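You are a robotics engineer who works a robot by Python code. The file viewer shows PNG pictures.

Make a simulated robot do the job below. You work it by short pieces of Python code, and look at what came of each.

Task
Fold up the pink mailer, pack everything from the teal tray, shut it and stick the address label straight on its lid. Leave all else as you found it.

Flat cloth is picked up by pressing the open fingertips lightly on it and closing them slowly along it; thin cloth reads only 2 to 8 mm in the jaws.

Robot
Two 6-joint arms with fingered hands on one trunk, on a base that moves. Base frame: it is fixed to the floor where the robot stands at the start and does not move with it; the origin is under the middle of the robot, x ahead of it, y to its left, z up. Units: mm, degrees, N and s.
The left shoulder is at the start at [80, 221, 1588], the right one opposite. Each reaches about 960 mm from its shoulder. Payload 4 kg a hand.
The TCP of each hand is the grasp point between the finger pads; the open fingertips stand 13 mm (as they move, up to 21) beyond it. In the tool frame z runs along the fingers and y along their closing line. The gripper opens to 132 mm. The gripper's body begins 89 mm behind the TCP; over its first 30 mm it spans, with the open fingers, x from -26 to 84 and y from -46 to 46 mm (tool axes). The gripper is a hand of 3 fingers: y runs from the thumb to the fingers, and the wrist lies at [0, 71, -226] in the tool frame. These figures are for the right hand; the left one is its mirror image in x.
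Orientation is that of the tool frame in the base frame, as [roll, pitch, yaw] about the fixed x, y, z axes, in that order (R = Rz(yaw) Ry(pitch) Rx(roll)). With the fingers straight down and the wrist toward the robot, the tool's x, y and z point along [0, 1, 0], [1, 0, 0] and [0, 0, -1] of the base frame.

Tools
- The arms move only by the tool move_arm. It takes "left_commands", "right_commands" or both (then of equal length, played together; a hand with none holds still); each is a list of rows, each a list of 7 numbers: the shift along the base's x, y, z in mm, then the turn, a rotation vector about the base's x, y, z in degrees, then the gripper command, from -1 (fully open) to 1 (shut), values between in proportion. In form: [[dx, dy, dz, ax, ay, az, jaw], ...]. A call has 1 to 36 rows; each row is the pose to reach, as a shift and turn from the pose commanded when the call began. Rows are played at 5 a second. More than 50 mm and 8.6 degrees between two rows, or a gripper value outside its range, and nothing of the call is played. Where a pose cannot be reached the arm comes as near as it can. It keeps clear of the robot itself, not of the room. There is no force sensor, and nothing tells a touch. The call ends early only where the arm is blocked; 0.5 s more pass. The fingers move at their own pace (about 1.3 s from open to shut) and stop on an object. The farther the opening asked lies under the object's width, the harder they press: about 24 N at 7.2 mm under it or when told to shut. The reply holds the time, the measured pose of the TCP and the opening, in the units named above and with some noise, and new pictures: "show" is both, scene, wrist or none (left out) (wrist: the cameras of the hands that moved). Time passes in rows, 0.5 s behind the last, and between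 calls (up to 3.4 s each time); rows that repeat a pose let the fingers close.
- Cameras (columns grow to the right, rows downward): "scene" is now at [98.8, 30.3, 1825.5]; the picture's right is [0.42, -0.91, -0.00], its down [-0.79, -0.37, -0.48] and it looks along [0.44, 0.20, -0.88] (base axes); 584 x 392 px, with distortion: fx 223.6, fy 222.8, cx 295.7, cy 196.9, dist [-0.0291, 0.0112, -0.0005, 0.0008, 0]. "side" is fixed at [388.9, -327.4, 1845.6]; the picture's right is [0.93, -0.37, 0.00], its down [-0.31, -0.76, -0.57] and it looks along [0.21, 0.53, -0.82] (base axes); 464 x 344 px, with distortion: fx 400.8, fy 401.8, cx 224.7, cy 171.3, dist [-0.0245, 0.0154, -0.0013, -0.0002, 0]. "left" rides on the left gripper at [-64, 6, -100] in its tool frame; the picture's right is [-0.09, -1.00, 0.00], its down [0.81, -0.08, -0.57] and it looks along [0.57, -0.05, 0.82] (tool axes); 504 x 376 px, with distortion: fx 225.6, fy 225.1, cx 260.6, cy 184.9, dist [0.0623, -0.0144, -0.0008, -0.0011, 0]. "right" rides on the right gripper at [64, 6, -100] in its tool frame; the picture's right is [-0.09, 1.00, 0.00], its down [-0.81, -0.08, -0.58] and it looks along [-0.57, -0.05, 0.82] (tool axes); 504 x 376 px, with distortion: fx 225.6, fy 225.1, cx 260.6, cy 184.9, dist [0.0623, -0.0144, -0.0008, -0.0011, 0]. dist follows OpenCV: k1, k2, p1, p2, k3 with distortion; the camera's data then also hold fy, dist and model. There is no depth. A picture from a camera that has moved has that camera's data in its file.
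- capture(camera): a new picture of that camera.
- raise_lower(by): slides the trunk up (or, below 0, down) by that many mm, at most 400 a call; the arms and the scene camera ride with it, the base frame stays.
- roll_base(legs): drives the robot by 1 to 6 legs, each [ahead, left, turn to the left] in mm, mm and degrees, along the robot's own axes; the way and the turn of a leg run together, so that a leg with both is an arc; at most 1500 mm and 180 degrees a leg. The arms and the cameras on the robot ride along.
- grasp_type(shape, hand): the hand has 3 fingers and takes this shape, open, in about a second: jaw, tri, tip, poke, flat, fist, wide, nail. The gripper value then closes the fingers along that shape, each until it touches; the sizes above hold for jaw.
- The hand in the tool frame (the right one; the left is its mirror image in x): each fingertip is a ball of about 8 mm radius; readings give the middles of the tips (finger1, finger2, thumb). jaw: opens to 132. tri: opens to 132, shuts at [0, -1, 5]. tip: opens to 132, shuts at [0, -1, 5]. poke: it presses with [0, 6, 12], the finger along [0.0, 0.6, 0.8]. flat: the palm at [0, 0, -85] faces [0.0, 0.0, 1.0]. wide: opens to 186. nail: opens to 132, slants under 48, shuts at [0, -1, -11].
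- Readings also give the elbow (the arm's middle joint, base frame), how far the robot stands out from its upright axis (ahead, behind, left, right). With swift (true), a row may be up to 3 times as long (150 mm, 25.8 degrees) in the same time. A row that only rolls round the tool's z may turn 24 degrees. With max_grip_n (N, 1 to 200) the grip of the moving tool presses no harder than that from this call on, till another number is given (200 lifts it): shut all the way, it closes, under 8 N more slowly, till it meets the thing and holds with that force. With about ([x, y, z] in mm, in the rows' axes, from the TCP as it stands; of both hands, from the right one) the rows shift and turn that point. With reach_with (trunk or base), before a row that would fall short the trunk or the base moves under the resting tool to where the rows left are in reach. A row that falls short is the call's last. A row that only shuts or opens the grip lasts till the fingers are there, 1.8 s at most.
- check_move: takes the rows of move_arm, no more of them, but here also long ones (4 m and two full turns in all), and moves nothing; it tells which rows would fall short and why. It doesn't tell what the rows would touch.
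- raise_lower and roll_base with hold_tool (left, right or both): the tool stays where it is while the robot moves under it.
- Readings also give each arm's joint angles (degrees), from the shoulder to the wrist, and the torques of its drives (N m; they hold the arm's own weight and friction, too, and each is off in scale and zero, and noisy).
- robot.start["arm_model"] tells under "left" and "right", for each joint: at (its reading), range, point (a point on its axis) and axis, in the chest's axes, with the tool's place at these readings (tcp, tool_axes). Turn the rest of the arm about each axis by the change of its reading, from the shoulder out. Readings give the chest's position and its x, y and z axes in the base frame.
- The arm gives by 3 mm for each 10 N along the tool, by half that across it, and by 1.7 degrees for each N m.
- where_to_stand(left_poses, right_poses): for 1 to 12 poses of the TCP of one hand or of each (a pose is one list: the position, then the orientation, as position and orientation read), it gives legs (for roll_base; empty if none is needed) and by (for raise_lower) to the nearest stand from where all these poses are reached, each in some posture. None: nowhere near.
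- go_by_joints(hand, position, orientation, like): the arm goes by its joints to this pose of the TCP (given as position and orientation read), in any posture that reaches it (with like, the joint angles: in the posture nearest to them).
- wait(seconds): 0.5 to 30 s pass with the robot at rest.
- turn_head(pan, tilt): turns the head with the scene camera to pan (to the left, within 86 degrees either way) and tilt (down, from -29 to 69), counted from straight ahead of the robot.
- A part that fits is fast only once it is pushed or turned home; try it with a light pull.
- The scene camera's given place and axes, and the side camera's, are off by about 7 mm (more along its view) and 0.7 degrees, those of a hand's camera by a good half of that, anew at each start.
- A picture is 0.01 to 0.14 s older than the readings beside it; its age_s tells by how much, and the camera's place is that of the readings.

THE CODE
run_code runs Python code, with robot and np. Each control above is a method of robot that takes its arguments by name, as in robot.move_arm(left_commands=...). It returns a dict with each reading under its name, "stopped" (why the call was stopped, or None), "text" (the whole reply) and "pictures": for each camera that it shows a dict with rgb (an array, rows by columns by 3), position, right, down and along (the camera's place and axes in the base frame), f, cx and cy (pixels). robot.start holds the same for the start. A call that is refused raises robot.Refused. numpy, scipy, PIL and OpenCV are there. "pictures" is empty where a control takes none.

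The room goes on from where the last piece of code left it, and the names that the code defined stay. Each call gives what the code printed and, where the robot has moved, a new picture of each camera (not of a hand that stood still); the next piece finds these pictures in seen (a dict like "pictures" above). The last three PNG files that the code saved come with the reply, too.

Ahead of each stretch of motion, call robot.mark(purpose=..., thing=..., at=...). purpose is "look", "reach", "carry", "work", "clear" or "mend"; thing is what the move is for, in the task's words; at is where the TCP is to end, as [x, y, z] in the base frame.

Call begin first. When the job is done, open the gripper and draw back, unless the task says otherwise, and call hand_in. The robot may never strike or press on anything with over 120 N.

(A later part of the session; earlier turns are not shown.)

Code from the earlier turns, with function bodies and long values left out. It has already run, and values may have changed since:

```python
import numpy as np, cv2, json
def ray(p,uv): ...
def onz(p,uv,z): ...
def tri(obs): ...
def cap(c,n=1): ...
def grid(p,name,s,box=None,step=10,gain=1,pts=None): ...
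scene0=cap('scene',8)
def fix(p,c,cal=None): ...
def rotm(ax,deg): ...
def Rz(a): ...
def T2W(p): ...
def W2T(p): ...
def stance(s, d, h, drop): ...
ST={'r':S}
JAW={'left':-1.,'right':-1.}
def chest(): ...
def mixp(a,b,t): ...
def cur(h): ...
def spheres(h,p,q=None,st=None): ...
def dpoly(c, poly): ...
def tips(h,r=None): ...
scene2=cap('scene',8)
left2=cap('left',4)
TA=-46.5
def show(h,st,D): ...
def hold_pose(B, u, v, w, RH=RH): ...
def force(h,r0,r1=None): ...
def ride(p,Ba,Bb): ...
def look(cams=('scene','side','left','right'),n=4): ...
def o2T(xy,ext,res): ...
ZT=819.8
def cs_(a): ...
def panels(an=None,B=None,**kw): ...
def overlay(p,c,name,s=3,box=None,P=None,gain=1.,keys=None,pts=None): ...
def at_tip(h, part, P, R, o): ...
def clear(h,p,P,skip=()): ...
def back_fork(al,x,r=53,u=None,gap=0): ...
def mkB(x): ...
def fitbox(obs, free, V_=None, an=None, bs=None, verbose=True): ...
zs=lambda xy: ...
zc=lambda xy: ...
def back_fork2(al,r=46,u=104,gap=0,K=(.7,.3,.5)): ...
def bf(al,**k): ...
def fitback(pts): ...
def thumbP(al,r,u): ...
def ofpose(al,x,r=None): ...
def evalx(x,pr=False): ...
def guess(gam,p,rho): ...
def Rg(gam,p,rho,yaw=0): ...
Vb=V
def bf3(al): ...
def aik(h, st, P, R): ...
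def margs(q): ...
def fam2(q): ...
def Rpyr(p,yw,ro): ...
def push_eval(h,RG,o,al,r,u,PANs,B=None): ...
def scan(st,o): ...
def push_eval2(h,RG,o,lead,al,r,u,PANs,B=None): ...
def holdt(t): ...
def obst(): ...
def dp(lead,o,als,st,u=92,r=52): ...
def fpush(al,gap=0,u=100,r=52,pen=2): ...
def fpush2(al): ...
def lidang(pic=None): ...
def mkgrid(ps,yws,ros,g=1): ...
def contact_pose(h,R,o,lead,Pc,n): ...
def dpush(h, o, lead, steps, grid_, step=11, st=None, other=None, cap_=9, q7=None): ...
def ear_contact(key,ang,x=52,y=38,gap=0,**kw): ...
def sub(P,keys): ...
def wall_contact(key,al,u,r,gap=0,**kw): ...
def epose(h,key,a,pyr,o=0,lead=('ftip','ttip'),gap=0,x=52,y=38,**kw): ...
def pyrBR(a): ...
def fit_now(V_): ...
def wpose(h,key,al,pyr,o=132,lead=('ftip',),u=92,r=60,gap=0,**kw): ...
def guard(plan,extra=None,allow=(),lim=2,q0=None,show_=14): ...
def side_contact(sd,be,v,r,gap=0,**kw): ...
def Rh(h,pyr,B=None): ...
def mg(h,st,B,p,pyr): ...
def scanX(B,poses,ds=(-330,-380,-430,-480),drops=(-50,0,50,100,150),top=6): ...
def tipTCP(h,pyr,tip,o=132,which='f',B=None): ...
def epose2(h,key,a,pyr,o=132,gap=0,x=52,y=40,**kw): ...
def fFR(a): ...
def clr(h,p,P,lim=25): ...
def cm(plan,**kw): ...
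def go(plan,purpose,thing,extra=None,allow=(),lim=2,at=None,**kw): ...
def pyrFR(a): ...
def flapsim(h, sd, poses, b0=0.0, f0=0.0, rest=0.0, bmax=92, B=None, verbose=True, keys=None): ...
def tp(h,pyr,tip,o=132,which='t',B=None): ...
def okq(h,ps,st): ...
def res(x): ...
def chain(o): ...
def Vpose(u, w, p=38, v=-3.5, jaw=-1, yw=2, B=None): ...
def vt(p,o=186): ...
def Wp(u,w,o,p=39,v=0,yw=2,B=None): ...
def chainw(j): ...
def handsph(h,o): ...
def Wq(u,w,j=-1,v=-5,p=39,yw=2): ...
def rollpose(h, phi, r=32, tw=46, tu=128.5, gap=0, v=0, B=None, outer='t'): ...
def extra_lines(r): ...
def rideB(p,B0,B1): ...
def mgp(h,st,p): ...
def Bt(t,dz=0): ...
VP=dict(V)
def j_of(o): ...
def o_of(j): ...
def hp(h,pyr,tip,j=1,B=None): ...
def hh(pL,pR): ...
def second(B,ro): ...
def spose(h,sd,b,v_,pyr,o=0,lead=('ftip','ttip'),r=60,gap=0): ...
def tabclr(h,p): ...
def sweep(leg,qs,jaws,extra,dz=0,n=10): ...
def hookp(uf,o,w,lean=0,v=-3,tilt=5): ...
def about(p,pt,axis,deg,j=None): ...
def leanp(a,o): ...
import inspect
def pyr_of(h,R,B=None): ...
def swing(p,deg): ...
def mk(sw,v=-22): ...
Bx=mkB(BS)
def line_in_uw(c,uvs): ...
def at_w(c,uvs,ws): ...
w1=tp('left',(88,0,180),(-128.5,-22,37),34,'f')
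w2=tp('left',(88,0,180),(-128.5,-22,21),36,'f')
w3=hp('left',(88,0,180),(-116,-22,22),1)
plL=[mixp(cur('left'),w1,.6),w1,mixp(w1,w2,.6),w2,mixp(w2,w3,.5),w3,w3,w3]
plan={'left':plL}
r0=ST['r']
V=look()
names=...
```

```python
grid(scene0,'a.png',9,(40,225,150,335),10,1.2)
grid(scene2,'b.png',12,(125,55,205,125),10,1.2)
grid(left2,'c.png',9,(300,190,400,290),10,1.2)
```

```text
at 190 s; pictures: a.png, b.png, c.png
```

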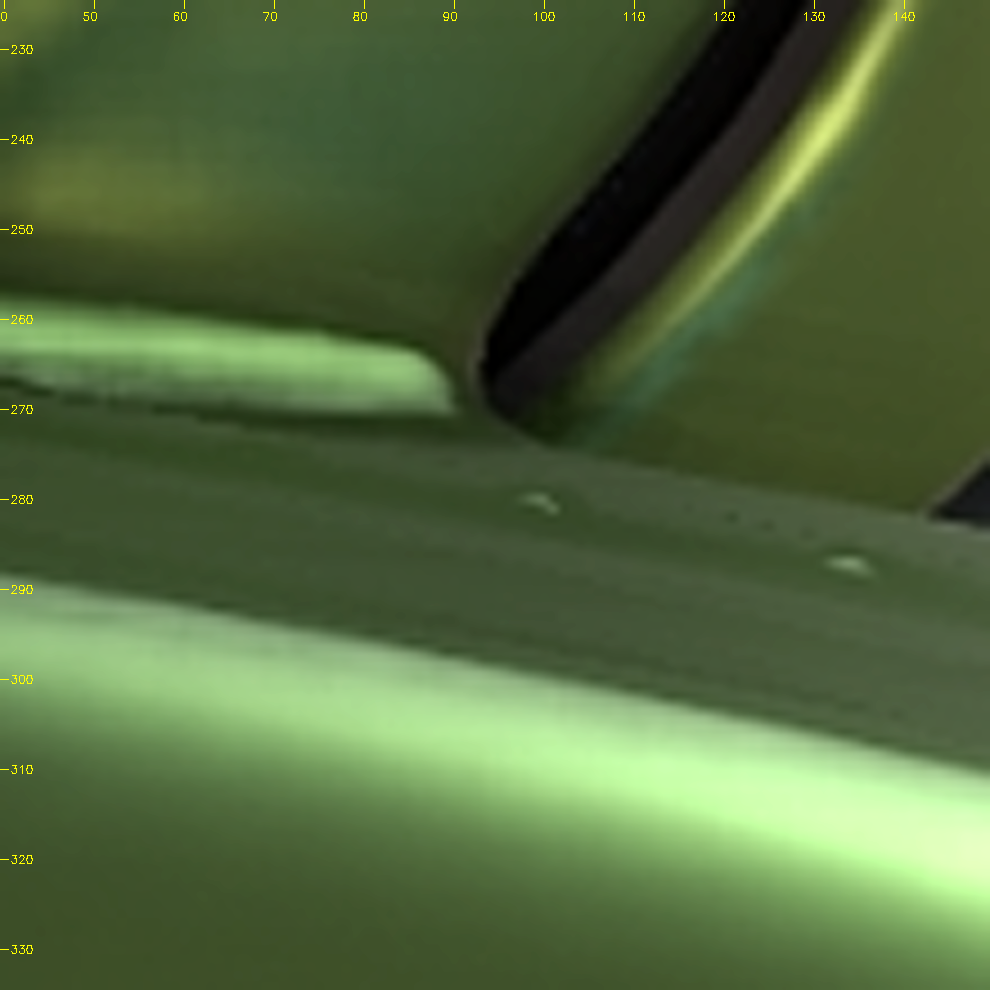

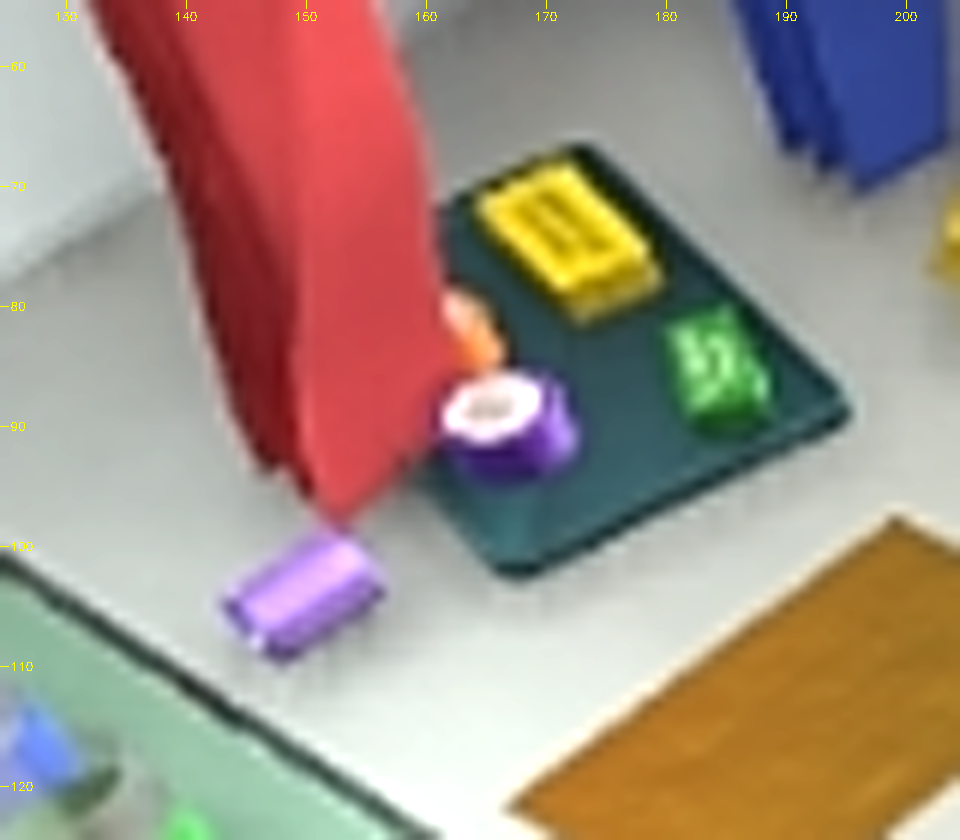

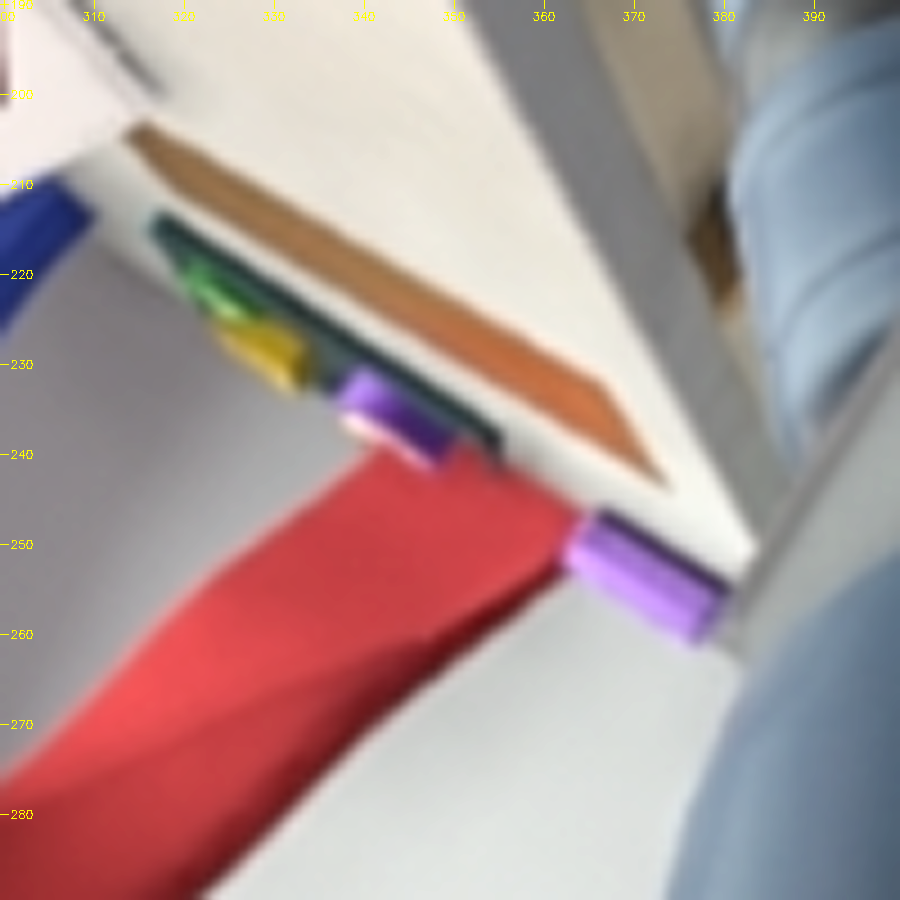

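```python
q2=fix(scene2,'scene')
def Tz(q,uv,h): return np.round(W2T(onz(q,[uv],ZT+h)[0])[:2])
for n,uv,h in [('tray FR',(167.5,102),10),('tray BR',(195.5,88.5),10),('tray BL',(173,66),10),('yellow top',(171.5,73.5),25),('y1',(164.5,71.5),25),('y2',(171.5,68),25),('y3',(178.5,76),25),('y4',(171.5,79.5),25),('green',(184.3,84.3),22),('tin',(165.5,88.3),33),('orange',(164,82),20),('red a',(152.5,98.5),0),('red b',(146,93.5),0),('red c',(161,91),0),('purple',(150,104),15),('blue a',(196,70.5),0),('blue b',(203.5,66.5),0),('blue c',(190,67),0),('foil',(199,97.5),0),('foil',(166.5,121.8),0)]:
    print(n,Tz(q2,uv,h))
grid(scene2,'a.png',3,(0,0,330,260),20,1.1)
grid(V['scene'],'b.png',4,(0,60,290,260),20,1.1)
```

```text
tray FR [-1256.   129.]
tray BR [-1215.   303.]
tray BL [-1506.   374.]
yellow top [-1426.   305.]
y1 [-1478.   293.]
y2 [-1471.   342.]
y3 [-1370.   313.]
y4 [-1378.   266.]
green [-1283.   282.]
tin [-1329.   187.]
orange [-1404.   228.]
red a [-1368.   103.]
red b [-1437.   109.]
red c [-1382.   175.]
purple [-1318.    58.]
blue a [-1362.   435.]
blue b [-1354.   492.]
blue c [-1423.   438.]
foil [-1149.   266.]
foil [-1146.    27.]
at 190 s; pictures: a.png, b.png
```

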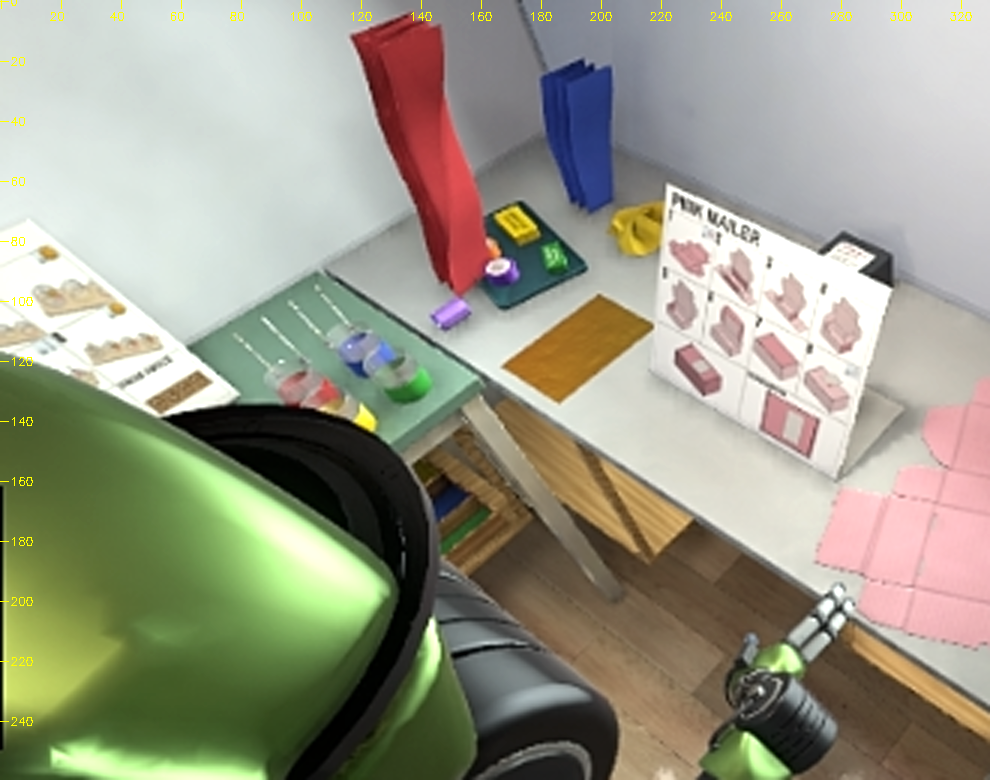

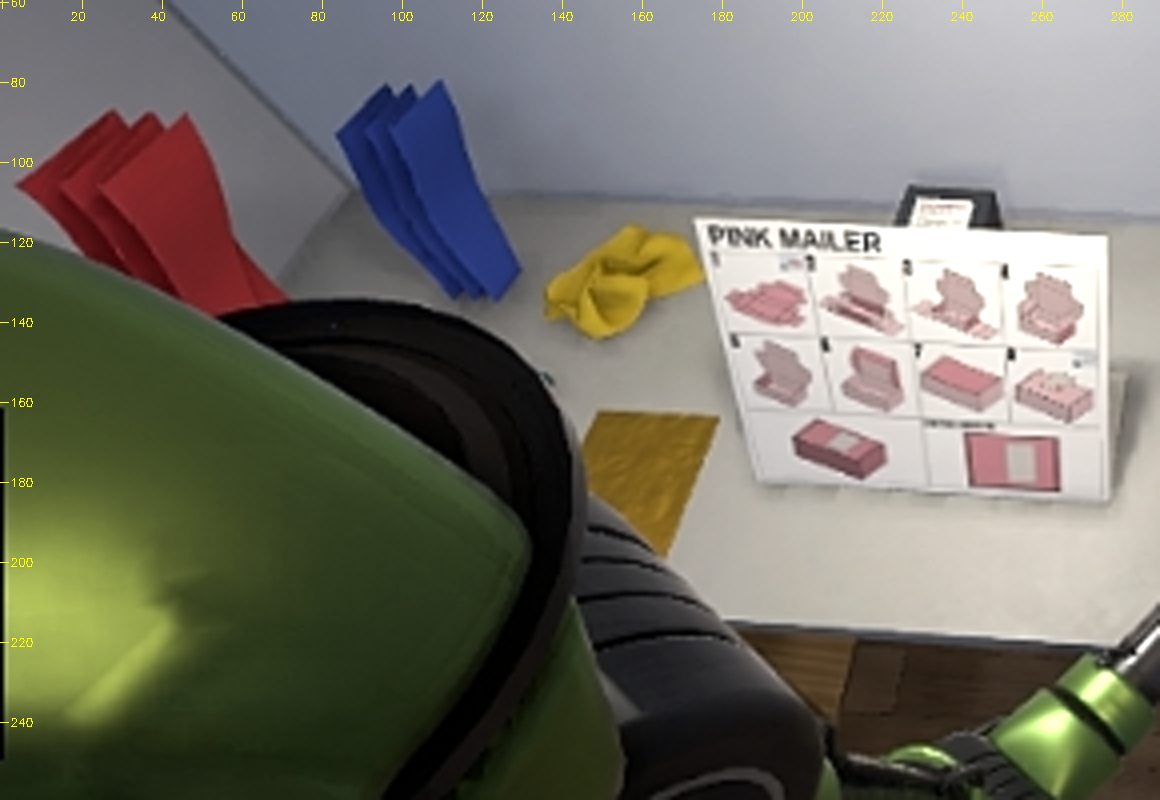

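```python
grid(scene2,'a.png',6,(60,0,220,150),10,1.1)
grid(VP['scene'],'b.png',4,(0,0,240,230),10,1.1)
grid(scene0,'c.png',3,(0,60,300,300),20,1.1)
```

```text
at 190 s; pictures: a.png, b.png, c.png
```

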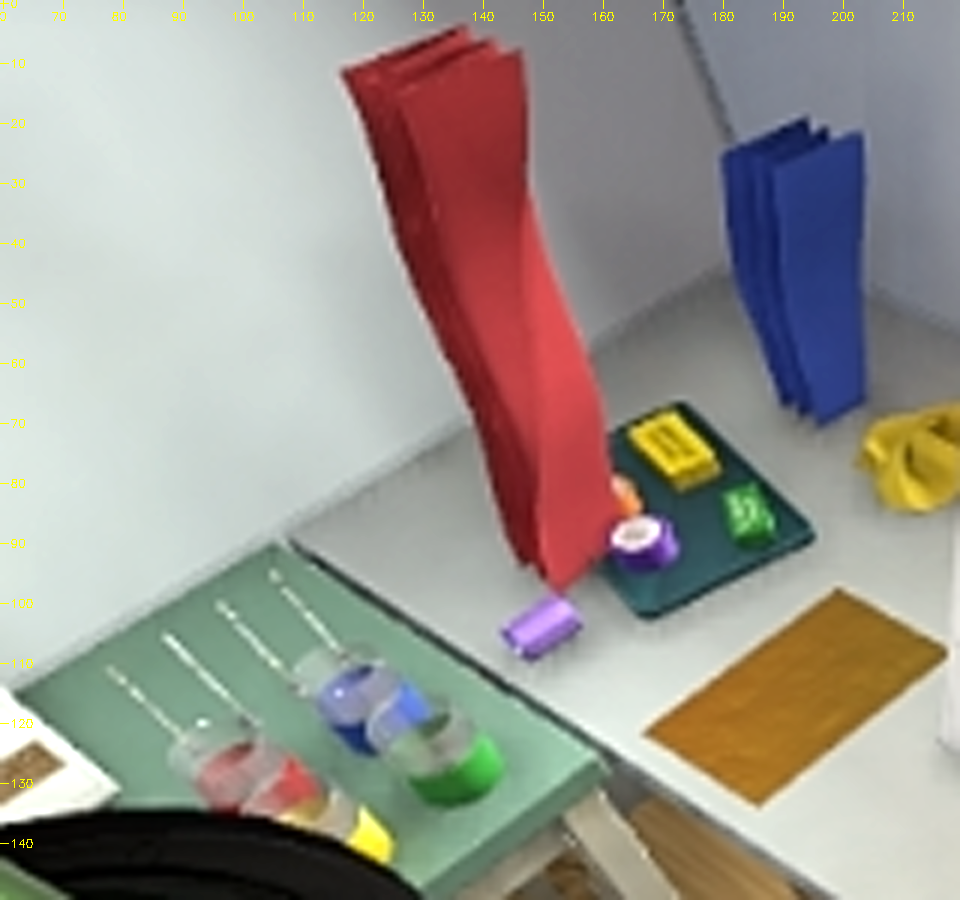

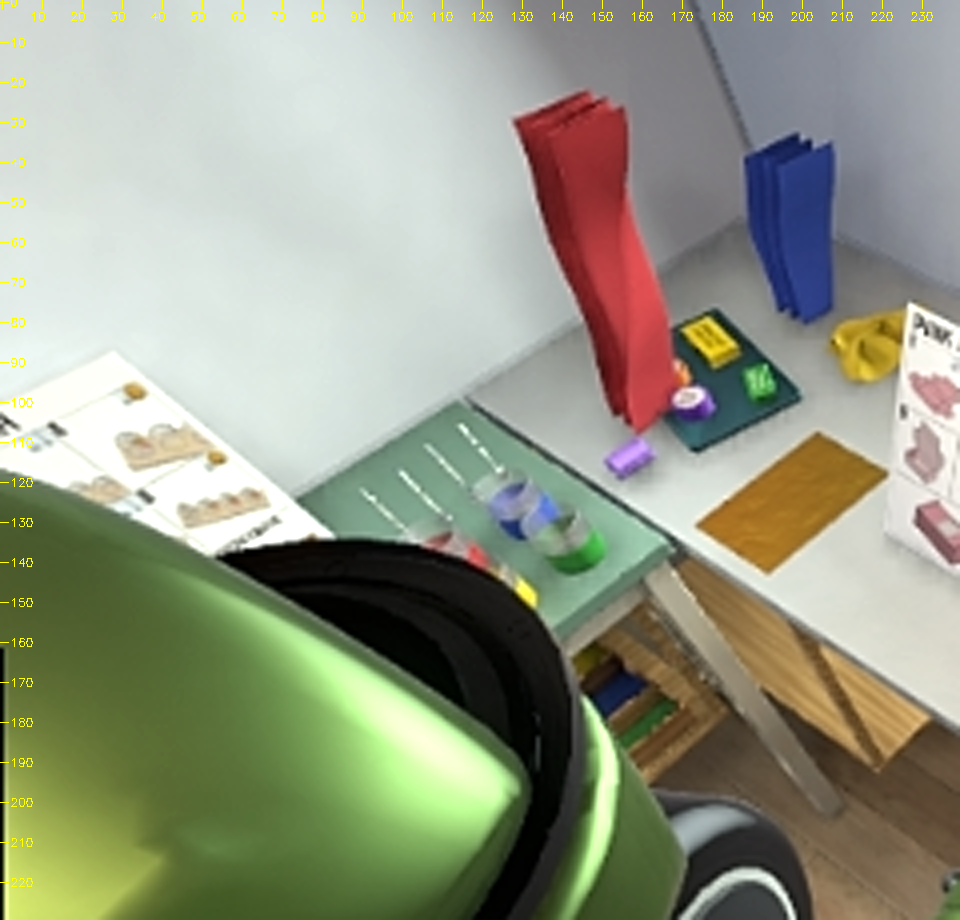

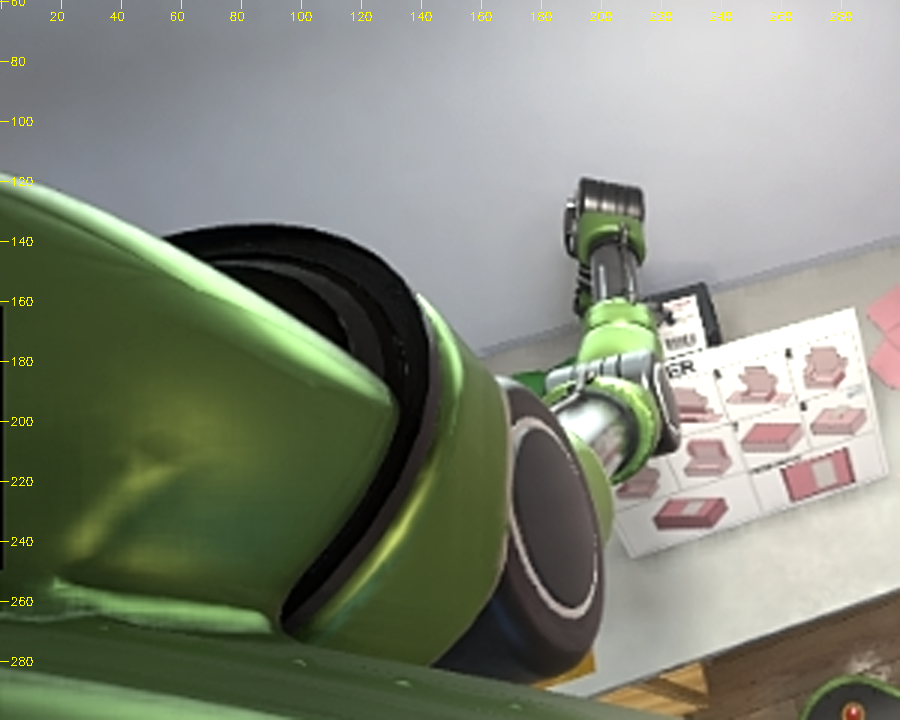

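```python
qv=fix(V['scene'],'scene'); qp=fix(VP['scene'],'scene')
def T3(X): x=W2T(X); return np.round([x[0],x[1],x[2]-ZT])
for n,a,b in [('red front near',(125.5,14.5),(25,106)),('red front far',(146.5,7.5),(46,87.5)),('red rear near',(116.5,11.5),(4,105.5)),('red rear far',(137,3.5),(28,87)),('blue near',(188.5,26.5),(97,91)),('blue far',(203,21.5),(110,79.5)),('blue foot',(196,70.5),(124,134.5))]:
    X,e=tri([(q2,a),(qv,b)]); print(n,T3(X),np.round(e))
for h in (0,30,60): print('green corner',h,Tz(q2,(160.5,126.5),h),Tz(q2,(130,145),h),Tz(q2,(107,90),h),Tz(qp,(167,136),h),Tz(qp,(140,155),h))
print('leg foot',W2T(onz(q2,[(204,199)],0)[0]).round(),W2T(onz(qp,[(208,203)],0)[0]).round())
X,e=tri([(q2,(88,115.5)),(qp,(100,117))]);
for a,b,n in [((105.5,95),(115,106),'stick1'),((96,100),(106.5,111),'stick2'),((87,105.5),(100,117),'stick3'),((78,111),(90,122),'stick4'),((10,73),(27,87),'card2 corner')]:
    X,e=tri([(q2,a),(qp,b)]); print(n,T3(X),np.round(e))
print(T3(q2['position']),T3(qp['position']),T3(qv['position']))
for h in (0,150): print('green beaker',Tz(q2,(134,129),0),Tz(q2,(128,120),100))
```

```text
red front near [-1287.   177.   405.] [1. 1.]
red front far [-1289.   280.   397.] [0. 0.]
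red rear near [-1369.   181.   396.] [0. 0.]
red rear far [-1344.   273.   401.] [1. 1.]
blue near [-1343.   482.   235.] [1. 1.]
blue far [-1331.   576.   228.] [0. 0.]
blue foot [-1341.   424.    14.] [1. 1.]
green corner 0 [-1145.   -14.] [-1168.  -188.] [-1660.    -8.] [-1145.   -17.] [-1155.  -189.]
green corner 30 [-1106.   -25.] [-1129.  -192.] [-1604.   -19.] [-1109.   -26.] [-1119.  -194.]
green corner 60 [-1068.   -35.] [-1089.  -197.] [-1548.   -30.] [-1074.   -36.] [-1083.  -198.]
leg foot [-1188.   -57.     0.] [-1178.   -52.     0.]
stick1 [-1460.   -69.    90.] [1. 1.]
stick2 [-1438.  -124.   105.] [0. 0.]
stick3 [-1299.  -187.   180.] [2. 2.]
stick4 [-1409.  -224.   120.] [0. 0.]
card2 corner [-1719.  -284.   223.] [1. 1.]
[ -42. -317.  863.] [ -42. -321.  933.] [-371. -357.  893.]
green beaker [-1247.  -108.] [-1183.  -113.]
green beaker [-1247.  -108.] [-1183.  -113.]
at 190 s; pictures: none, as the robot has not moved
```

```python
print('wood',[W2T(onz(q2,[uv],0)[0]).round()[:2] for uv in [(216,187),(230,173),(166,135)]],[W2T(onz(qp,[uv],0)[0]).round()[:2] for uv in [(219,192),(232,179)]])
for z in (300,400): print('base',z,[np.round((onz(qv,[uv],z)[0]-chest()[0])@chest()[1])[:2] for uv in [(262,305),(268,288),(280,282),(330,303),(341,320)]])
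TF=mkB({'s':0,'d':0,'a':0,'z':0,'rx':0,'ry':0})
def Rdir(az,pitch,roll,h='left'):
    # az: heading of the fingers from +d, left positive (table frame); roll 0: fingers up, 90: fingers to the hand's right, -90: to its left
    z=np.array([-cs_(az)[1]*cs_(pitch)[0],cs_(az)[0]*cs_(pitch)[0],-cs_(pitch)[1]]); up=np.array([-cs_(az)[1]*cs_(pitch)[1],cs_(az)[0]*cs_(pitch)[1],cs_(pitch)[0]])
    y=rotm(z,roll)@up; x=np.cross(y,z); return Rz(TA)@np.c_[x,y,z]
def PT(s,d,w,az,pitch,roll,j=0.):
    R=Rdir(az,pitch,roll); return (T2W([s,d,ZT+w])-R@np.array([0,0,5.]),R,j)
t=PT(0,0,0,0,0,90); print(np.round(Rz(TA).T@t[1],2))
t=PT(0,0,0,0,0,-90); print(np.round(Rz(TA).T@t[1],2))
for st_ in [(-800,-380,-10,120),(-800,-380,-10,220),(-820,-350,-10,200),(-800,-350,-20,200),(-800,-350,0,200)]:
    st=stance(*st_); print(st_)
    for ro in (90,-90):
        print(' ro',ro,'tray',[mgp('left',st,PT(*a,ro))[0] for a in [(-1426,305,15,75,45),(-1426,305,15,75,60),(-1404,228,15,100,40),(-1404,228,15,120,50),(-1329,187,20,90,45),(-1283,282,15,70,60),(-1283,282,15,60,80)]],
          'box',[mgp('left',st,PT(*a,ro))[0] for a in [(-390,95,15,-90,45),(-390,95,15,-90,60),(-390,95,15,-90,80),(-510,95,15,-90,75),(-400,130,15,-60,60),(-510,130,15,0,60)]])
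```

```text
wood [array([-1189.,    89.]), array([-1192.,   269.]), array([-2049.,   230.])] [array([-1178.,    85.]), array([-1179.,   256.])]
base 300 [array([ 59., 220.]), array([154., 231.]), array([214., 181.]), array([ 228., -131.]), array([ 171., -217.])]
base 400 [array([ 61., 206.]), array([150., 216.]), array([205., 170.]), array([ 218., -120.]), array([ 165., -200.])]
[[-0.  1.  0.]
 [-0.  0.  1.]
 [ 1.  0.  0.]]
[[-0. -1.  0.]
 [-0. -0.  1.]
 [-1.  0.  0.]]
(-800, -380, -10, 120)
 ro 90 tray [-99, -99, -99, -99, -99, -99, -99] box [-99, -99, -99, 55, -99, -99]
 ro -90 tray [23, -99, 11, -99, 10, 56, 49] box [-99, -99, -99, -99, -99, 39]
(-800, -380, -10, 220)
 ro 90 tray [-99, -99, -99, -99, 0, 8, 9] box [59, -99, -99, 47, -99, -99]
 ro -90 tray [59, 55, 6, -1, 23, 50, 43] box [-99, -99, -99, 8, -99, 37]
(-820, -350, -10, 200)
 ro 90 tray [-99, -99, -99, -99, -1, 6, 6] box [55, -99, -99, 49, -99, -99]
 ro -90 tray [61, 61, 4, -1, 20, 49, 43] box [-99, -99, -99, -99, -99, 32]
(-800, -350, -20, 200)
 ro 90 tray [26, -99, 10, -99, 1, 8, 7] box [65, 61, -99, 45, -99, -99]
 ro -90 tray [49, 46, 13, -7, 33, 57, 39] box [29, 25, -99, 5, 43, 31]
(-800, -350, 0, 200)
 ro 90 tray [-99, -99, -99, -99, 0, 10, 13] box [-99, -99, -99, -99, -99, -99]
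 ro -90 tray [55, 52, 0, 3, 18, 48, 47] box [-99, -99, -99, -99, -99, 37]
at 190 s; pictures: none, as the robot has not moved
```

```python
allp={}
for k in names:
    v=globals()[k]
    if not isinstance(v,dict): continue
    items=[(k,v)] if 'rgb' in v else [(k+'.'+c,x) for c,x in v.items() if isinstance(x,dict) and 'rgb' in x]
    for n,p in items:
        c=T2W([-1330,200,ZT+280]); d=(c-np.array(p['position'])); z=d@np.array(p['along']); x=d@np.array(p['right'])/z*p['f']+p['cx']; y=d@np.array(p['down'])/z*p['f']+p['cy']
        if z>0 and -20<x<p['rgb'].shape[1]+20 and -20<y<p['rgb'].shape[0]+20: print(n,T3(p['position']),round(x),round(y)); allp[n]=p
grid(left2,'a.png',4,(180,170,420,376),10,1.1)
grid(Vb['right'],'b.png',5,(170,0,370,130),10,1.1)
grid(V['side'],'c.png',5,(0,0,120,160),10,1.1)
```

```text
seen.scene [-374. -350.  886.] 53 128
scene0 [-636. -214. 1006.] 50 259
sc [-638. -220. 1010.] 49 256
tc [-643. -256. -920.] 442 43
tl [-731. -349. -920.] 64 -1
scene1 [-637. -217. 1006.] 51 259
scene2 [ -48. -313.  856.] 144 41
left2 [-267. -166.  108.] 310 284
scene3 [ -47. -311.  856.] 144 41
V.scene [-374. -350.  886.] 53 128
tcR [-643. -256. -920.] 442 43
V1.scene [ -47. -317.  856.] 144 41
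Vb.scene [ -47. -315.  856.] 144 41
Vb.right [109. 105.  46.] 310 83
Vc.scene [ -47. -315.  856.] 144 41
Vc.right [109. 110.  44.] 312 68
V2.scene [ -47. -315.  856.] 144 41
VR1.scene [ -47. -315.  856.] 144 41
VR1.right [102. -28. 163.] 357 14
VP.scene [ -48. -317.  926.] 153 56
at 190 s; pictures: a.png, b.png, c.png
```

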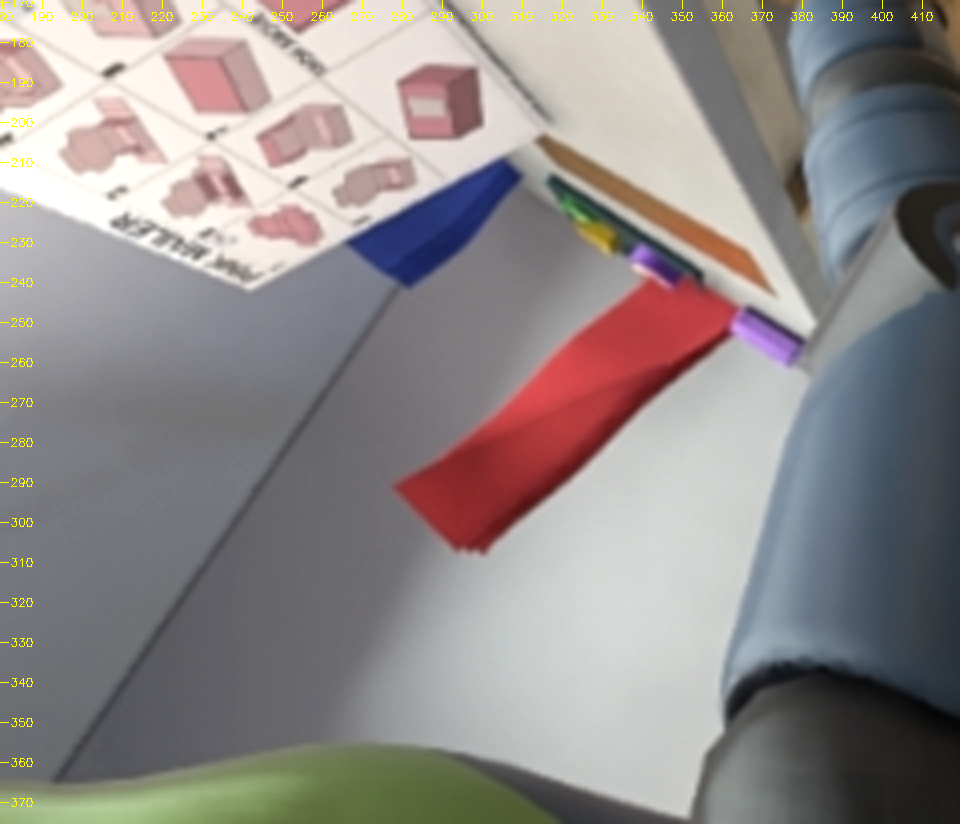

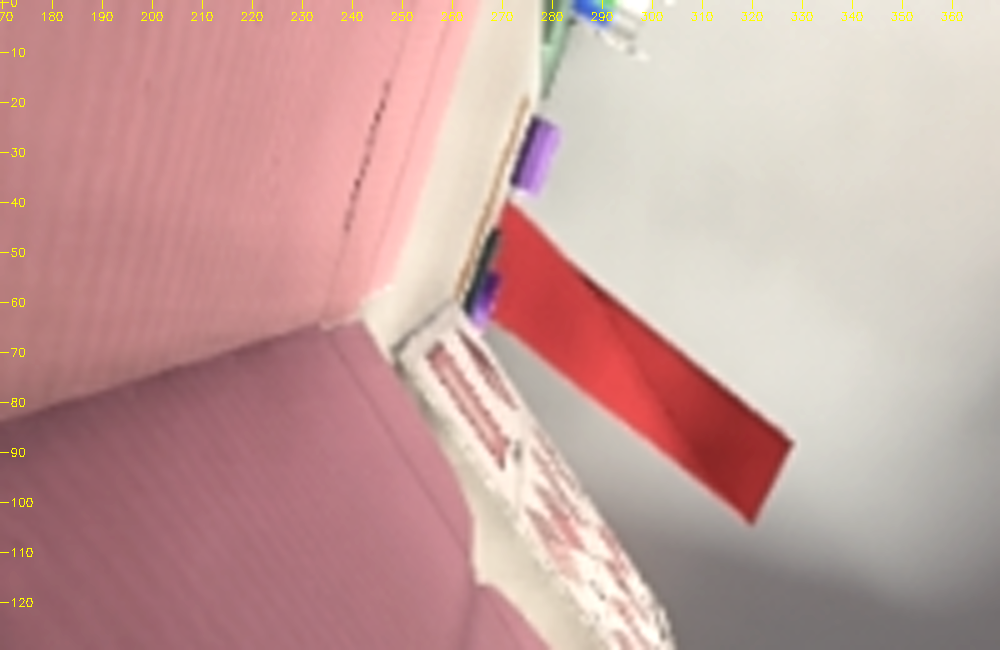

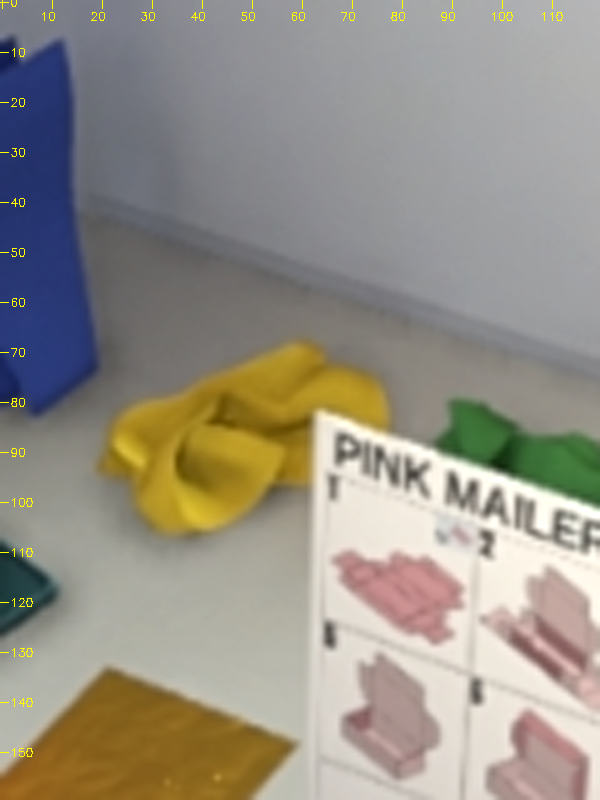

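```python
ql=fix(left2,'left'); qr=fix(Vb['right'],'right')
for n,o in [('top near',[(q2,(125.5,14.5)),(qv,(25,106)),(ql,(294,306.5)),(qr,(328,88.5))]),('top far',[(q2,(146.5,7.5)),(qv,(46,87.5)),(ql,(277.5,291)),(qr,(320,104))]),
  ('rear near',[(q2,(116.5,11.5)),(qv,(4,105.5)),(ql,(301,307.5))]),('foot near',[(q2,(152.5,98.5)),(qr,(271,40))]),('tin',[(q2,(165.5,88.3)),(ql,(342,238)),(qr,(268,59))])]:
    X,e=tri(o); print(n,T3(X),np.round(e))
# silhouettes on plane s=const
def ons(q,uv,s):
    o=W2T(q['position']); v=Rz(TA).T@ray(q,uv)[0]; p=o+v*(s-o[0])/v[0]; return np.round([p[1],p[2]-ZT]).tolist()
for s in (-1320,-1380):
    print(s,'far edge Vb',[ons(qr,uv,s) for uv in [(267,63),(285,77),(300,88),(320,104)]],'near',[ons(qr,uv,s) for uv in [(271,40),(285,53),(305,69),(328,88.5)]])
    print(s,'far edge left2',[ons(ql,uv,s) for uv in [(342,240),(320,256),(300,276),(277.5,291)]],'near',[ons(ql,uv,s) for uv in [(362,252),(340,271),(320,291),(301,307)]])
```

```text
top near [-1308.   188.   395.] [4. 2. 5. 4.]
top far [-1290.   280.   395.] [2. 1. 6. 9.]
rear near [-1373.   184.   394.] [2. 1. 3.]
foot near [-1372.   104.    -3.] [0. 0.]
tin [-1340.   192.    24.] [2. 7. 7.]
-1320 far edge Vb [[206.0, 21.0], [229.0, 142.0], [246.0, 246.0], [277.0, 396.0]] near [[103.0, -1.0], [126.0, 91.0], [151.0, 226.0], [187.0, 394.0]]
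-1320 far edge left2 [[185.0, 38.0], [225.0, 155.0], [250.0, 284.0], [298.0, 407.0]] near [[92.0, 35.0], [121.0, 154.0], [143.0, 274.0], [171.0, 380.0]]
-1380 far edge Vb [[211.0, 20.0], [234.0, 146.0], [252.0, 255.0], [285.0, 411.0]] near [[103.0, -3.0], [127.0, 93.0], [153.0, 233.0], [191.0, 408.0]]
-1380 far edge left2 [[205.0, 34.0], [248.0, 158.0], [273.0, 294.0], [325.0, 424.0]] near [[107.0, 30.0], [138.0, 156.0], [161.0, 283.0], [191.0, 395.0]]
at 190 s; pictures: none, as the robot has not moved
```

```python
RED=[(-1365,100,0),(-1375,208,0),(-1288,285,400),(-1300,183,400)]
def roomP():
    Z=lambda L:np.array([T2W([s,d,ZT+w]) for s,d,w in L])
    return {'red':Z(RED),'redback':Z([(-1375,208,0),(-1450,208,0),(-1372,285,400),(-1288,285,400)]),'redfront':Z([(-1365,100,0),(-1445,100,0),(-1375,180,400),(-1300,183,400)]),
     'blue':Z([(-1340,420,0),(-1345,510,0),(-1328,580,235),(-1338,480,235)]),'bluefront':Z([(-1340,420,0),(-1425,425,0),(-1420,480,235),(-1338,480,235)]),
     'beakers':Z([(-1160,-60,200),(-1160,-330,200),(-1480,-330,200),(-1480,-60,200)]),'greenedge':Z([(-1145,-10,0),(-1145,-1200,0),(-1145,-1200,-120),(-1145,-10,-120)])}
def evalp(h,st,p,O):
    q,ok=aik(h,st,p[0][None],p[1][None])
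    if not ok[0]: return -99,0,''
    c,r,nm=spheres(h,p,q[0],st); best=(999,'')
    for k,poly in O.items():
        d=dpoly(c,np.array(poly))-r; i=d.argmin()
        if d[i]<best[0]: best=(int(d[i]),k+'/'+nm[i])
    return int(margs(q)[0]),best[0],best[1]
O=roomP(); O['card']=obst()['card']
for st_ in [(-820,-300,-10,200),(-820,-300,-25,200),(-780,-300,-25,200),(-780,-300,-10,200),(-740,-300,-10,250),(-740,-300,5,250)]:
    st=stance(*st_); print(st_)
    ro=-90
    print('  tray',[evalp('left',st,PT(*a,ro,0),O) for a in [(-1426,305,15,75,45),(-1426,305,15,90,55),(-1400,228,15,110,40),(-1400,228,15,120,50),(-1329,187,20,90,45),(-1283,282,15,70,60)]])
    for s0 in (-450,-600,-700):
        print('  box',s0,[[evalp('left',st,PT(s0+du,95,15,az,pi,ro,0),O)[0] for az,pi in [(-90,45),(-90,60),(-45,55),(0,55),(90,50)]] for du in (60,-60)])
```

```text
(-820, -300, -10, 200)
  tray [(62, -18, 'red/wrist'), (36, -27, 'red/wrist'), (-5, -15, 'redback/cam'), (-6, -12, 'redback/cam'), (25, 16, 'red/ftip'), (50, 14, 'beakers/arm')]
  box -450 [[-99, -99, -99, -99, -99], [21, 15, 54, 17, -99]]
  box -600 [[18, 12, 52, 19, -99], [6, 1, 39, 29, -99]]
  box -700 [[8, 3, 41, 27, -99], [-5, -8, 32, 29, 14]]
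(-820, -300, -25, 200)
  tray [(40, -18, 'red/wrist'), (42, -27, 'red/wrist'), (3, -15, 'redback/cam'), (-1, -12, 'redback/cam'), (40, 16, 'red/ftip'), (46, 47, 'beakers/arm')]
  box -450 [[31, 25, 62, 4, -99], [20, 13, 49, 12, -99]]
  box -600 [[17, 11, 44, 14, -99], [4, 0, 31, 22, 9]]
  box -700 [[7, 2, 33, 20, 10], [-8, -10, 25, 23, 10]]
(-780, -300, -25, 200)
  tray [(36, -18, 'red/wrist'), (39, -27, 'red/wrist'), (7, -15, 'redback/cam'), (1, -12, 'redback/cam'), (41, 16, 'red/ftip'), (43, 48, 'red/cam')]
  box -450 [[27, 21, 59, 7, -99], [16, 10, 43, 14, -99]]
  box -600 [[13, 7, 39, 16, -99], [0, -3, 28, 26, 9]]
  box -700 [[2, -1, 30, 24, 9], [-14, -15, -99, 21, 12]]
(-780, -300, -10, 200)
  tray [(58, -18, 'red/wrist'), (42, -27, 'red/wrist'), (-1, -15, 'redback/cam'), (-6, -12, 'redback/cam'), (34, 16, 'red/ftip'), (54, 34, 'beakers/arm')]
  box -450 [[30, -99, 54, -99, -99], [17, 11, 51, 20, -99]]
  box -600 [[14, 8, 49, 22, -99], [1, -2, 36, 34, 14]]
  box -700 [[3, 0, 37, 32, -99], [-10, -12, 26, 26, 15]]
(-740, -300, -10, 250)
  tray [(55, -18, 'red/wrist'), (46, -27, 'red/wrist'), (9, -15, 'redback/cam'), (2, -12, 'redback/cam'), (43, 16, 'red/ftip'), (51, 48, 'red/cam')]
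  box -450 [[20, 14, 50, 17, -99], [9, 2, 40, 25, -99]]
  box -600 [[5, 0, 36, 27, -99], [-7, -11, 25, 23, 9]]
  box -700 [[-5, -9, 27, 25, 9], [-20, -22, 15, 15, 12]]
(-740, -300, 5, 250)
  tray [(64, -18, 'red/wrist'), (39, -27, 'red/wrist'), (1, -15, 'redback/cam'), (-5, -12, 'redback/cam'), (34, 16, 'red/ftip'), (54, 29, 'beakers/arm')]
  box -450 [[-99, -99, 46, -99, -99], [9, 3, 41, 32, -99]]
  box -600 [[6, 0, 38, 34, -99], [-6, -10, 27, 30, -99]]
  box -700 [[-4, -8, 29, 32, -99], [-17, -20, 15, 21, 17]]
at 190 s; pictures: none, as the robot has not moved
```

```python
for st_ in [(-780,-300,-20,200),(-740,-300,-20,230),(-740,-320,-30,230)]:
    st=stance(*st_); print(st_)
    print('  tray -90',[evalp('left',st,PT(*a,-90,0),O) for a in [(-1426,305,15,100,45),(-1400,228,15,110,35),(-1329,187,20,90,45),(-1283,282,15,70,70)]])
    print('  tray +90',[evalp('left',st,PT(*a,90,0),O) for a in [(-1426,305,15,78,50),(-1400,228,15,110,50),(-1329,187,20,80,60),(-1283,282,15,70,70)]])
    for s0 in (-450,-540,-650):
      for ro in (-90,90):
        print('  box',s0,ro,[[evalp('left',st,PT(s0+du,95,15,az,pi,ro,0),O)[0] for az,pi in [(-90,75),(-45,75),(0,75),(45,85),(90,85)]] for du in (70,-70)])
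```

```text
(-780, -300, -20, 200)
  tray -90 [(20, 21, 'red/wrist'), (-1, -11, 'redback/cam'), (44, 16, 'red/ftip'), (48, 20, 'red/wrist')]
  tray +90 [(23, 12, 'redback/palm'), (2, -8, 'red/tlink'), (6, 19, 'red/ttip'), (5, 65, 'red/tlink')]
  box -450 -90 [[-99, 44, 18, -99, -99], [3, 32, 25, 12, 27]]
  box -450 90 [[-99, -99, -99, -99, -99], [41, 11, -11, -15, -3]]
  box -540 -90 [[8, 36, 22, 15, 28], [-4, 25, 32, 5, 26]]
  box -540 90 [[41, 13, -99, -99, -99], [37, 12, -14, -24, -11]]
  box -650 -90 [[-1, 28, 30, 8, 26], [-13, 16, 25, -6, 30]]
  box -650 90 [[41, 11, -14, -22, -9], [25, 17, -12, -29, -20]]
(-740, -300, -20, 230)
  tray -90 [(28, 21, 'red/wrist'), (7, -11, 'redback/cam'), (44, 16, 'red/ftip'), (44, 20, 'red/wrist')]
  tray +90 [(24, 12, 'redback/palm'), (3, -8, 'red/tlink'), (7, 19, 'red/ttip'), (5, 65, 'red/tlink')]
  box -450 -90 [[9, 36, 19, 17, -99], [-3, 25, 27, 8, 22]]
  box -450 90 [[39, -99, -99, -99, -99], [37, 7, -17, -25, -11]]
  box -540 -90 [[0, 29, 24, 11, 23], [-11, 19, 27, 1, 23]]
  box -540 90 [[37, 8, -99, -99, -6], [27, 9, -18, -31, -19]]
  box -650 -90 [[-8, 21, 31, 3, 22], [-21, 8, 17, -3, 23]]
  box -650 90 [[31, 8, -18, -29, -16], [17, 17, -14, -34, -27]]
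(-740, -320, -30, 230)
  tray -90 [(33, 21, 'red/wrist'), (10, -11, 'redback/cam'), (30, 16, 'red/ftip'), (31, 20, 'red/wrist')]
  tray +90 [(28, 12, 'redback/palm'), (8, -8, 'red/tlink'), (9, 19, 'red/ttip'), (8, 65, 'red/tlink')]
  box -450 -90 [[6, 34, 20, 16, 25], [-5, 24, 28, 7, 21]]
  box -450 90 [[37, 9, -99, -99, 2], [35, 7, -18, -28, -13]]
  box -540 -90 [[-1, 27, 24, 10, 22], [-13, 17, 23, 0, 23]]
  box -540 90 [[36, 7, -17, -23, -9], [24, 10, -18, -33, -21]]
  box -650 -90 [[-10, 19, 27, 2, 22], [-23, 5, 15, 0, 20]]
  box -650 90 [[27, 8, -19, -31, -18], [14, 18, -13, -34, -28]]
at 190 s; pictures: none, as the robot has not moved
```

```python
w1=hp('left',(88,0,180),(-115,-22,18),1)
w2=hp('left',(88,0,180),(-115,-22,19),j_of(10))
w3=hp('left',(88,0,180),(-113,-22,25),j_of(30))
plan={'left':[w1,w2,w3]}
r0=ST['r']
r=go(plan,'work','pink mailer left inner wall',sub(panels(),['f','wL','b','lid','tuck','tR','iR','tL']),show='none')
print(np.round(Bx.inv(tips('left'))),np.round(Bx.inv(tips('right'))),force('left',r0),force('right',r0))
V=look(n=6)
overlay(V['side'],'side','a.png',4,(180,190,400,344),panels(),1.2)
grid(V['right'],'b.png',4,(340,0,504,260),20,1.8)
overlay(V['left'],'left','c.png',2,None,panels(),1.2)
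```

```text
left 3 rows, margin [ 90.  70.  59. 133.  53.  41.] end [-17.   4.  88.  30. -62. 131.] | table/flink 14@0, table/ftip 10@0, table/ttip 10@0, wL/cam 11@2
   hand-hand 51@2
left T [-237.4   42.8  848.6] err [ 2.1  0.7 -1.2] rot 0.2 open 25.0 q [-17.   4.  89.  30. -62. 132.]
[[-128.   -8.   25.]
 [-128.  -32.   26.]
 [ -99.  -20.   29.]] [[24. -8. 11.]
 [23. 16. 12.]
 [25.  3. 14.]] (array([ 2. ,  1.9, -0.2]), array([-0.2,  1.6,  0.5, -0.2,  0.4, -0.2])) (array([-0. , -0.4,  0.4]), array([ 0. ,  0.2, -0.4,  0. , -0.1, -0.1]))
at 191 s; pictures: scene, left, side, a.png, b.png, c.png
```

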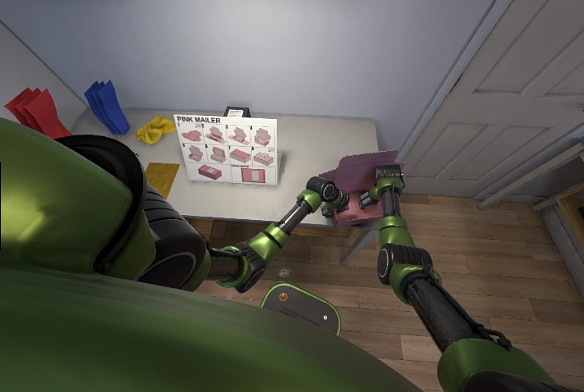

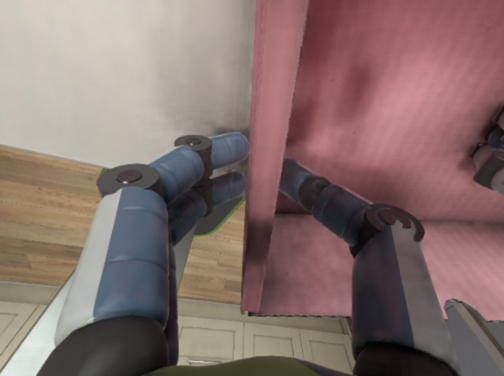

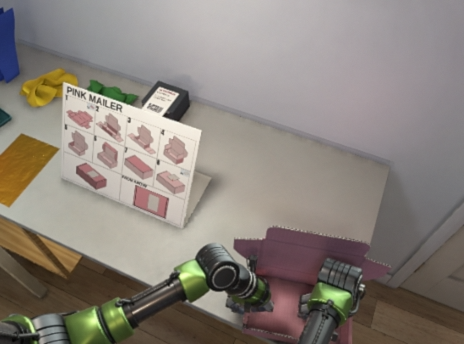

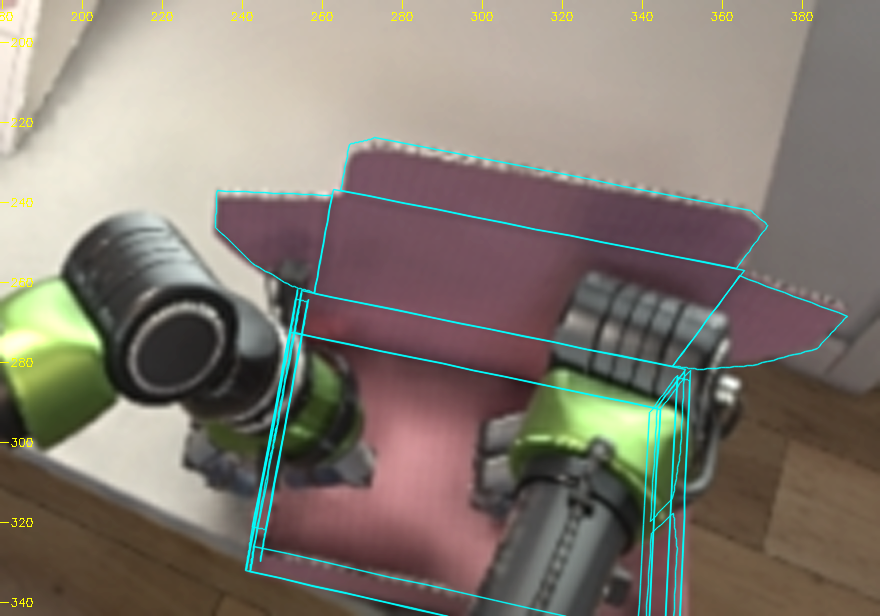

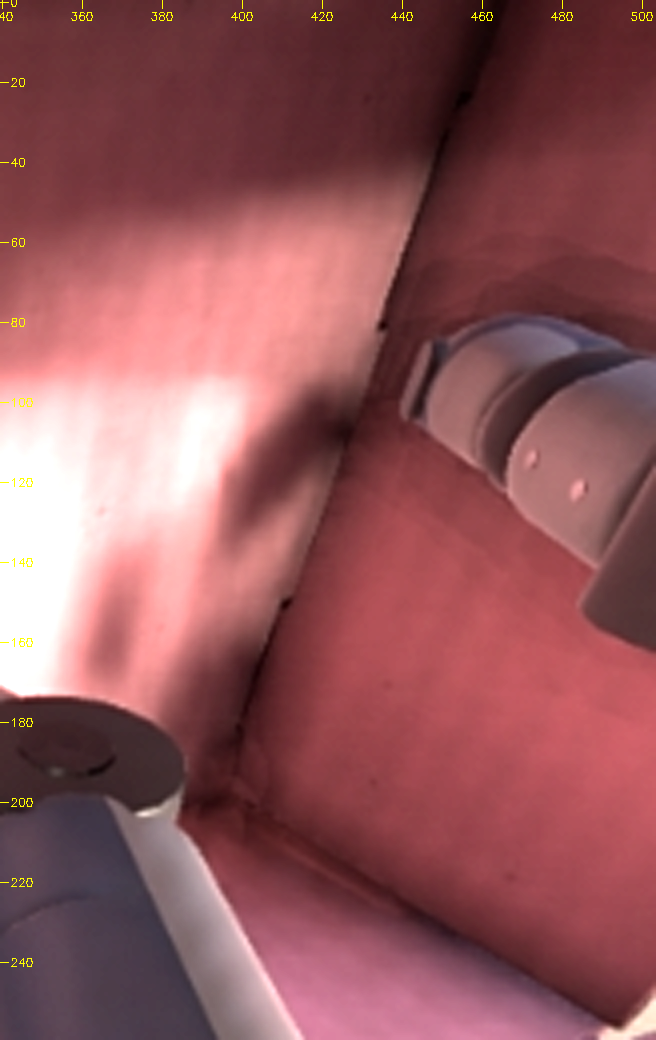

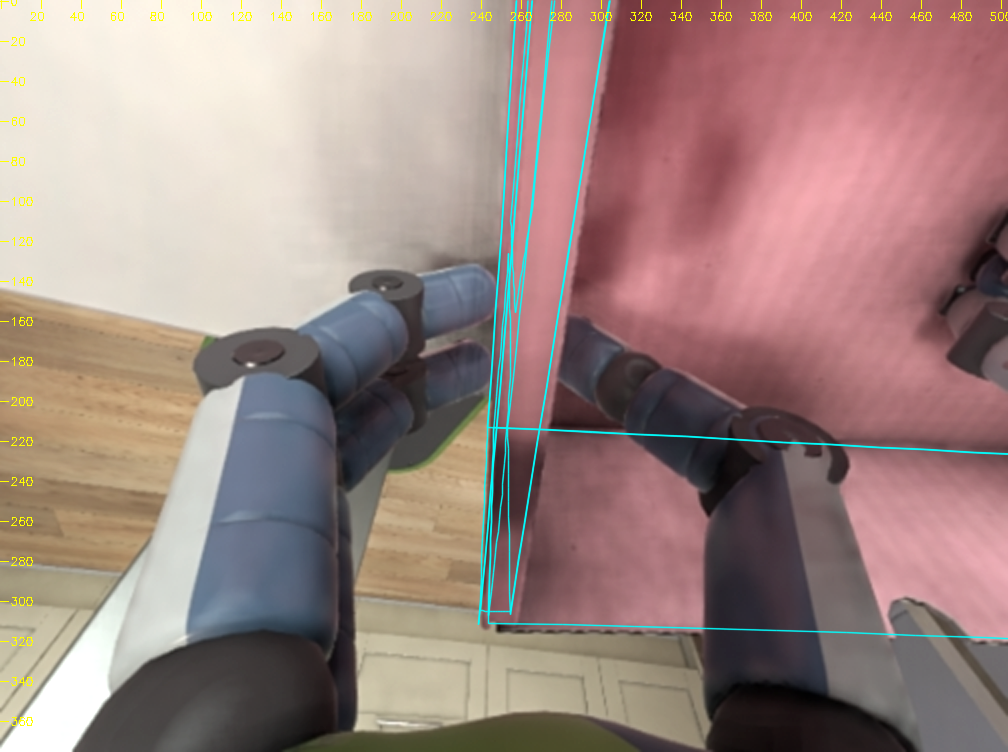

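```python
print([l for l in ST['r']['text'].split('\n') if l.startswith('left_')]); print(JAW)
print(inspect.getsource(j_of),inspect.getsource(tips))
V2_=look(('left','right'),8)
grid(V2_['right'],'a.png',8,(400,10,504,170),10,2.2)
grid(V2_['left'],'b.png',5,(180,100,380,260),10,1.6)
```

```text
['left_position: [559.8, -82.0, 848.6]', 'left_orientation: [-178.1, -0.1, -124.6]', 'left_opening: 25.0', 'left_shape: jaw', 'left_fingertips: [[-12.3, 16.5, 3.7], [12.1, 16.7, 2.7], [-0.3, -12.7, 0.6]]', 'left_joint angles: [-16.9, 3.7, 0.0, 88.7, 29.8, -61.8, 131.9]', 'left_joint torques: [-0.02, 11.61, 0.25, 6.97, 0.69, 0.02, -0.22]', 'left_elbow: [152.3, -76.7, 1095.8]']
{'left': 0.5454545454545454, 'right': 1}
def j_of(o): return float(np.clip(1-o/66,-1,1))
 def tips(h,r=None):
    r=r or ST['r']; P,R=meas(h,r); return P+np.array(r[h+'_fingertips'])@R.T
at 191 s; pictures: a.png, b.png
```

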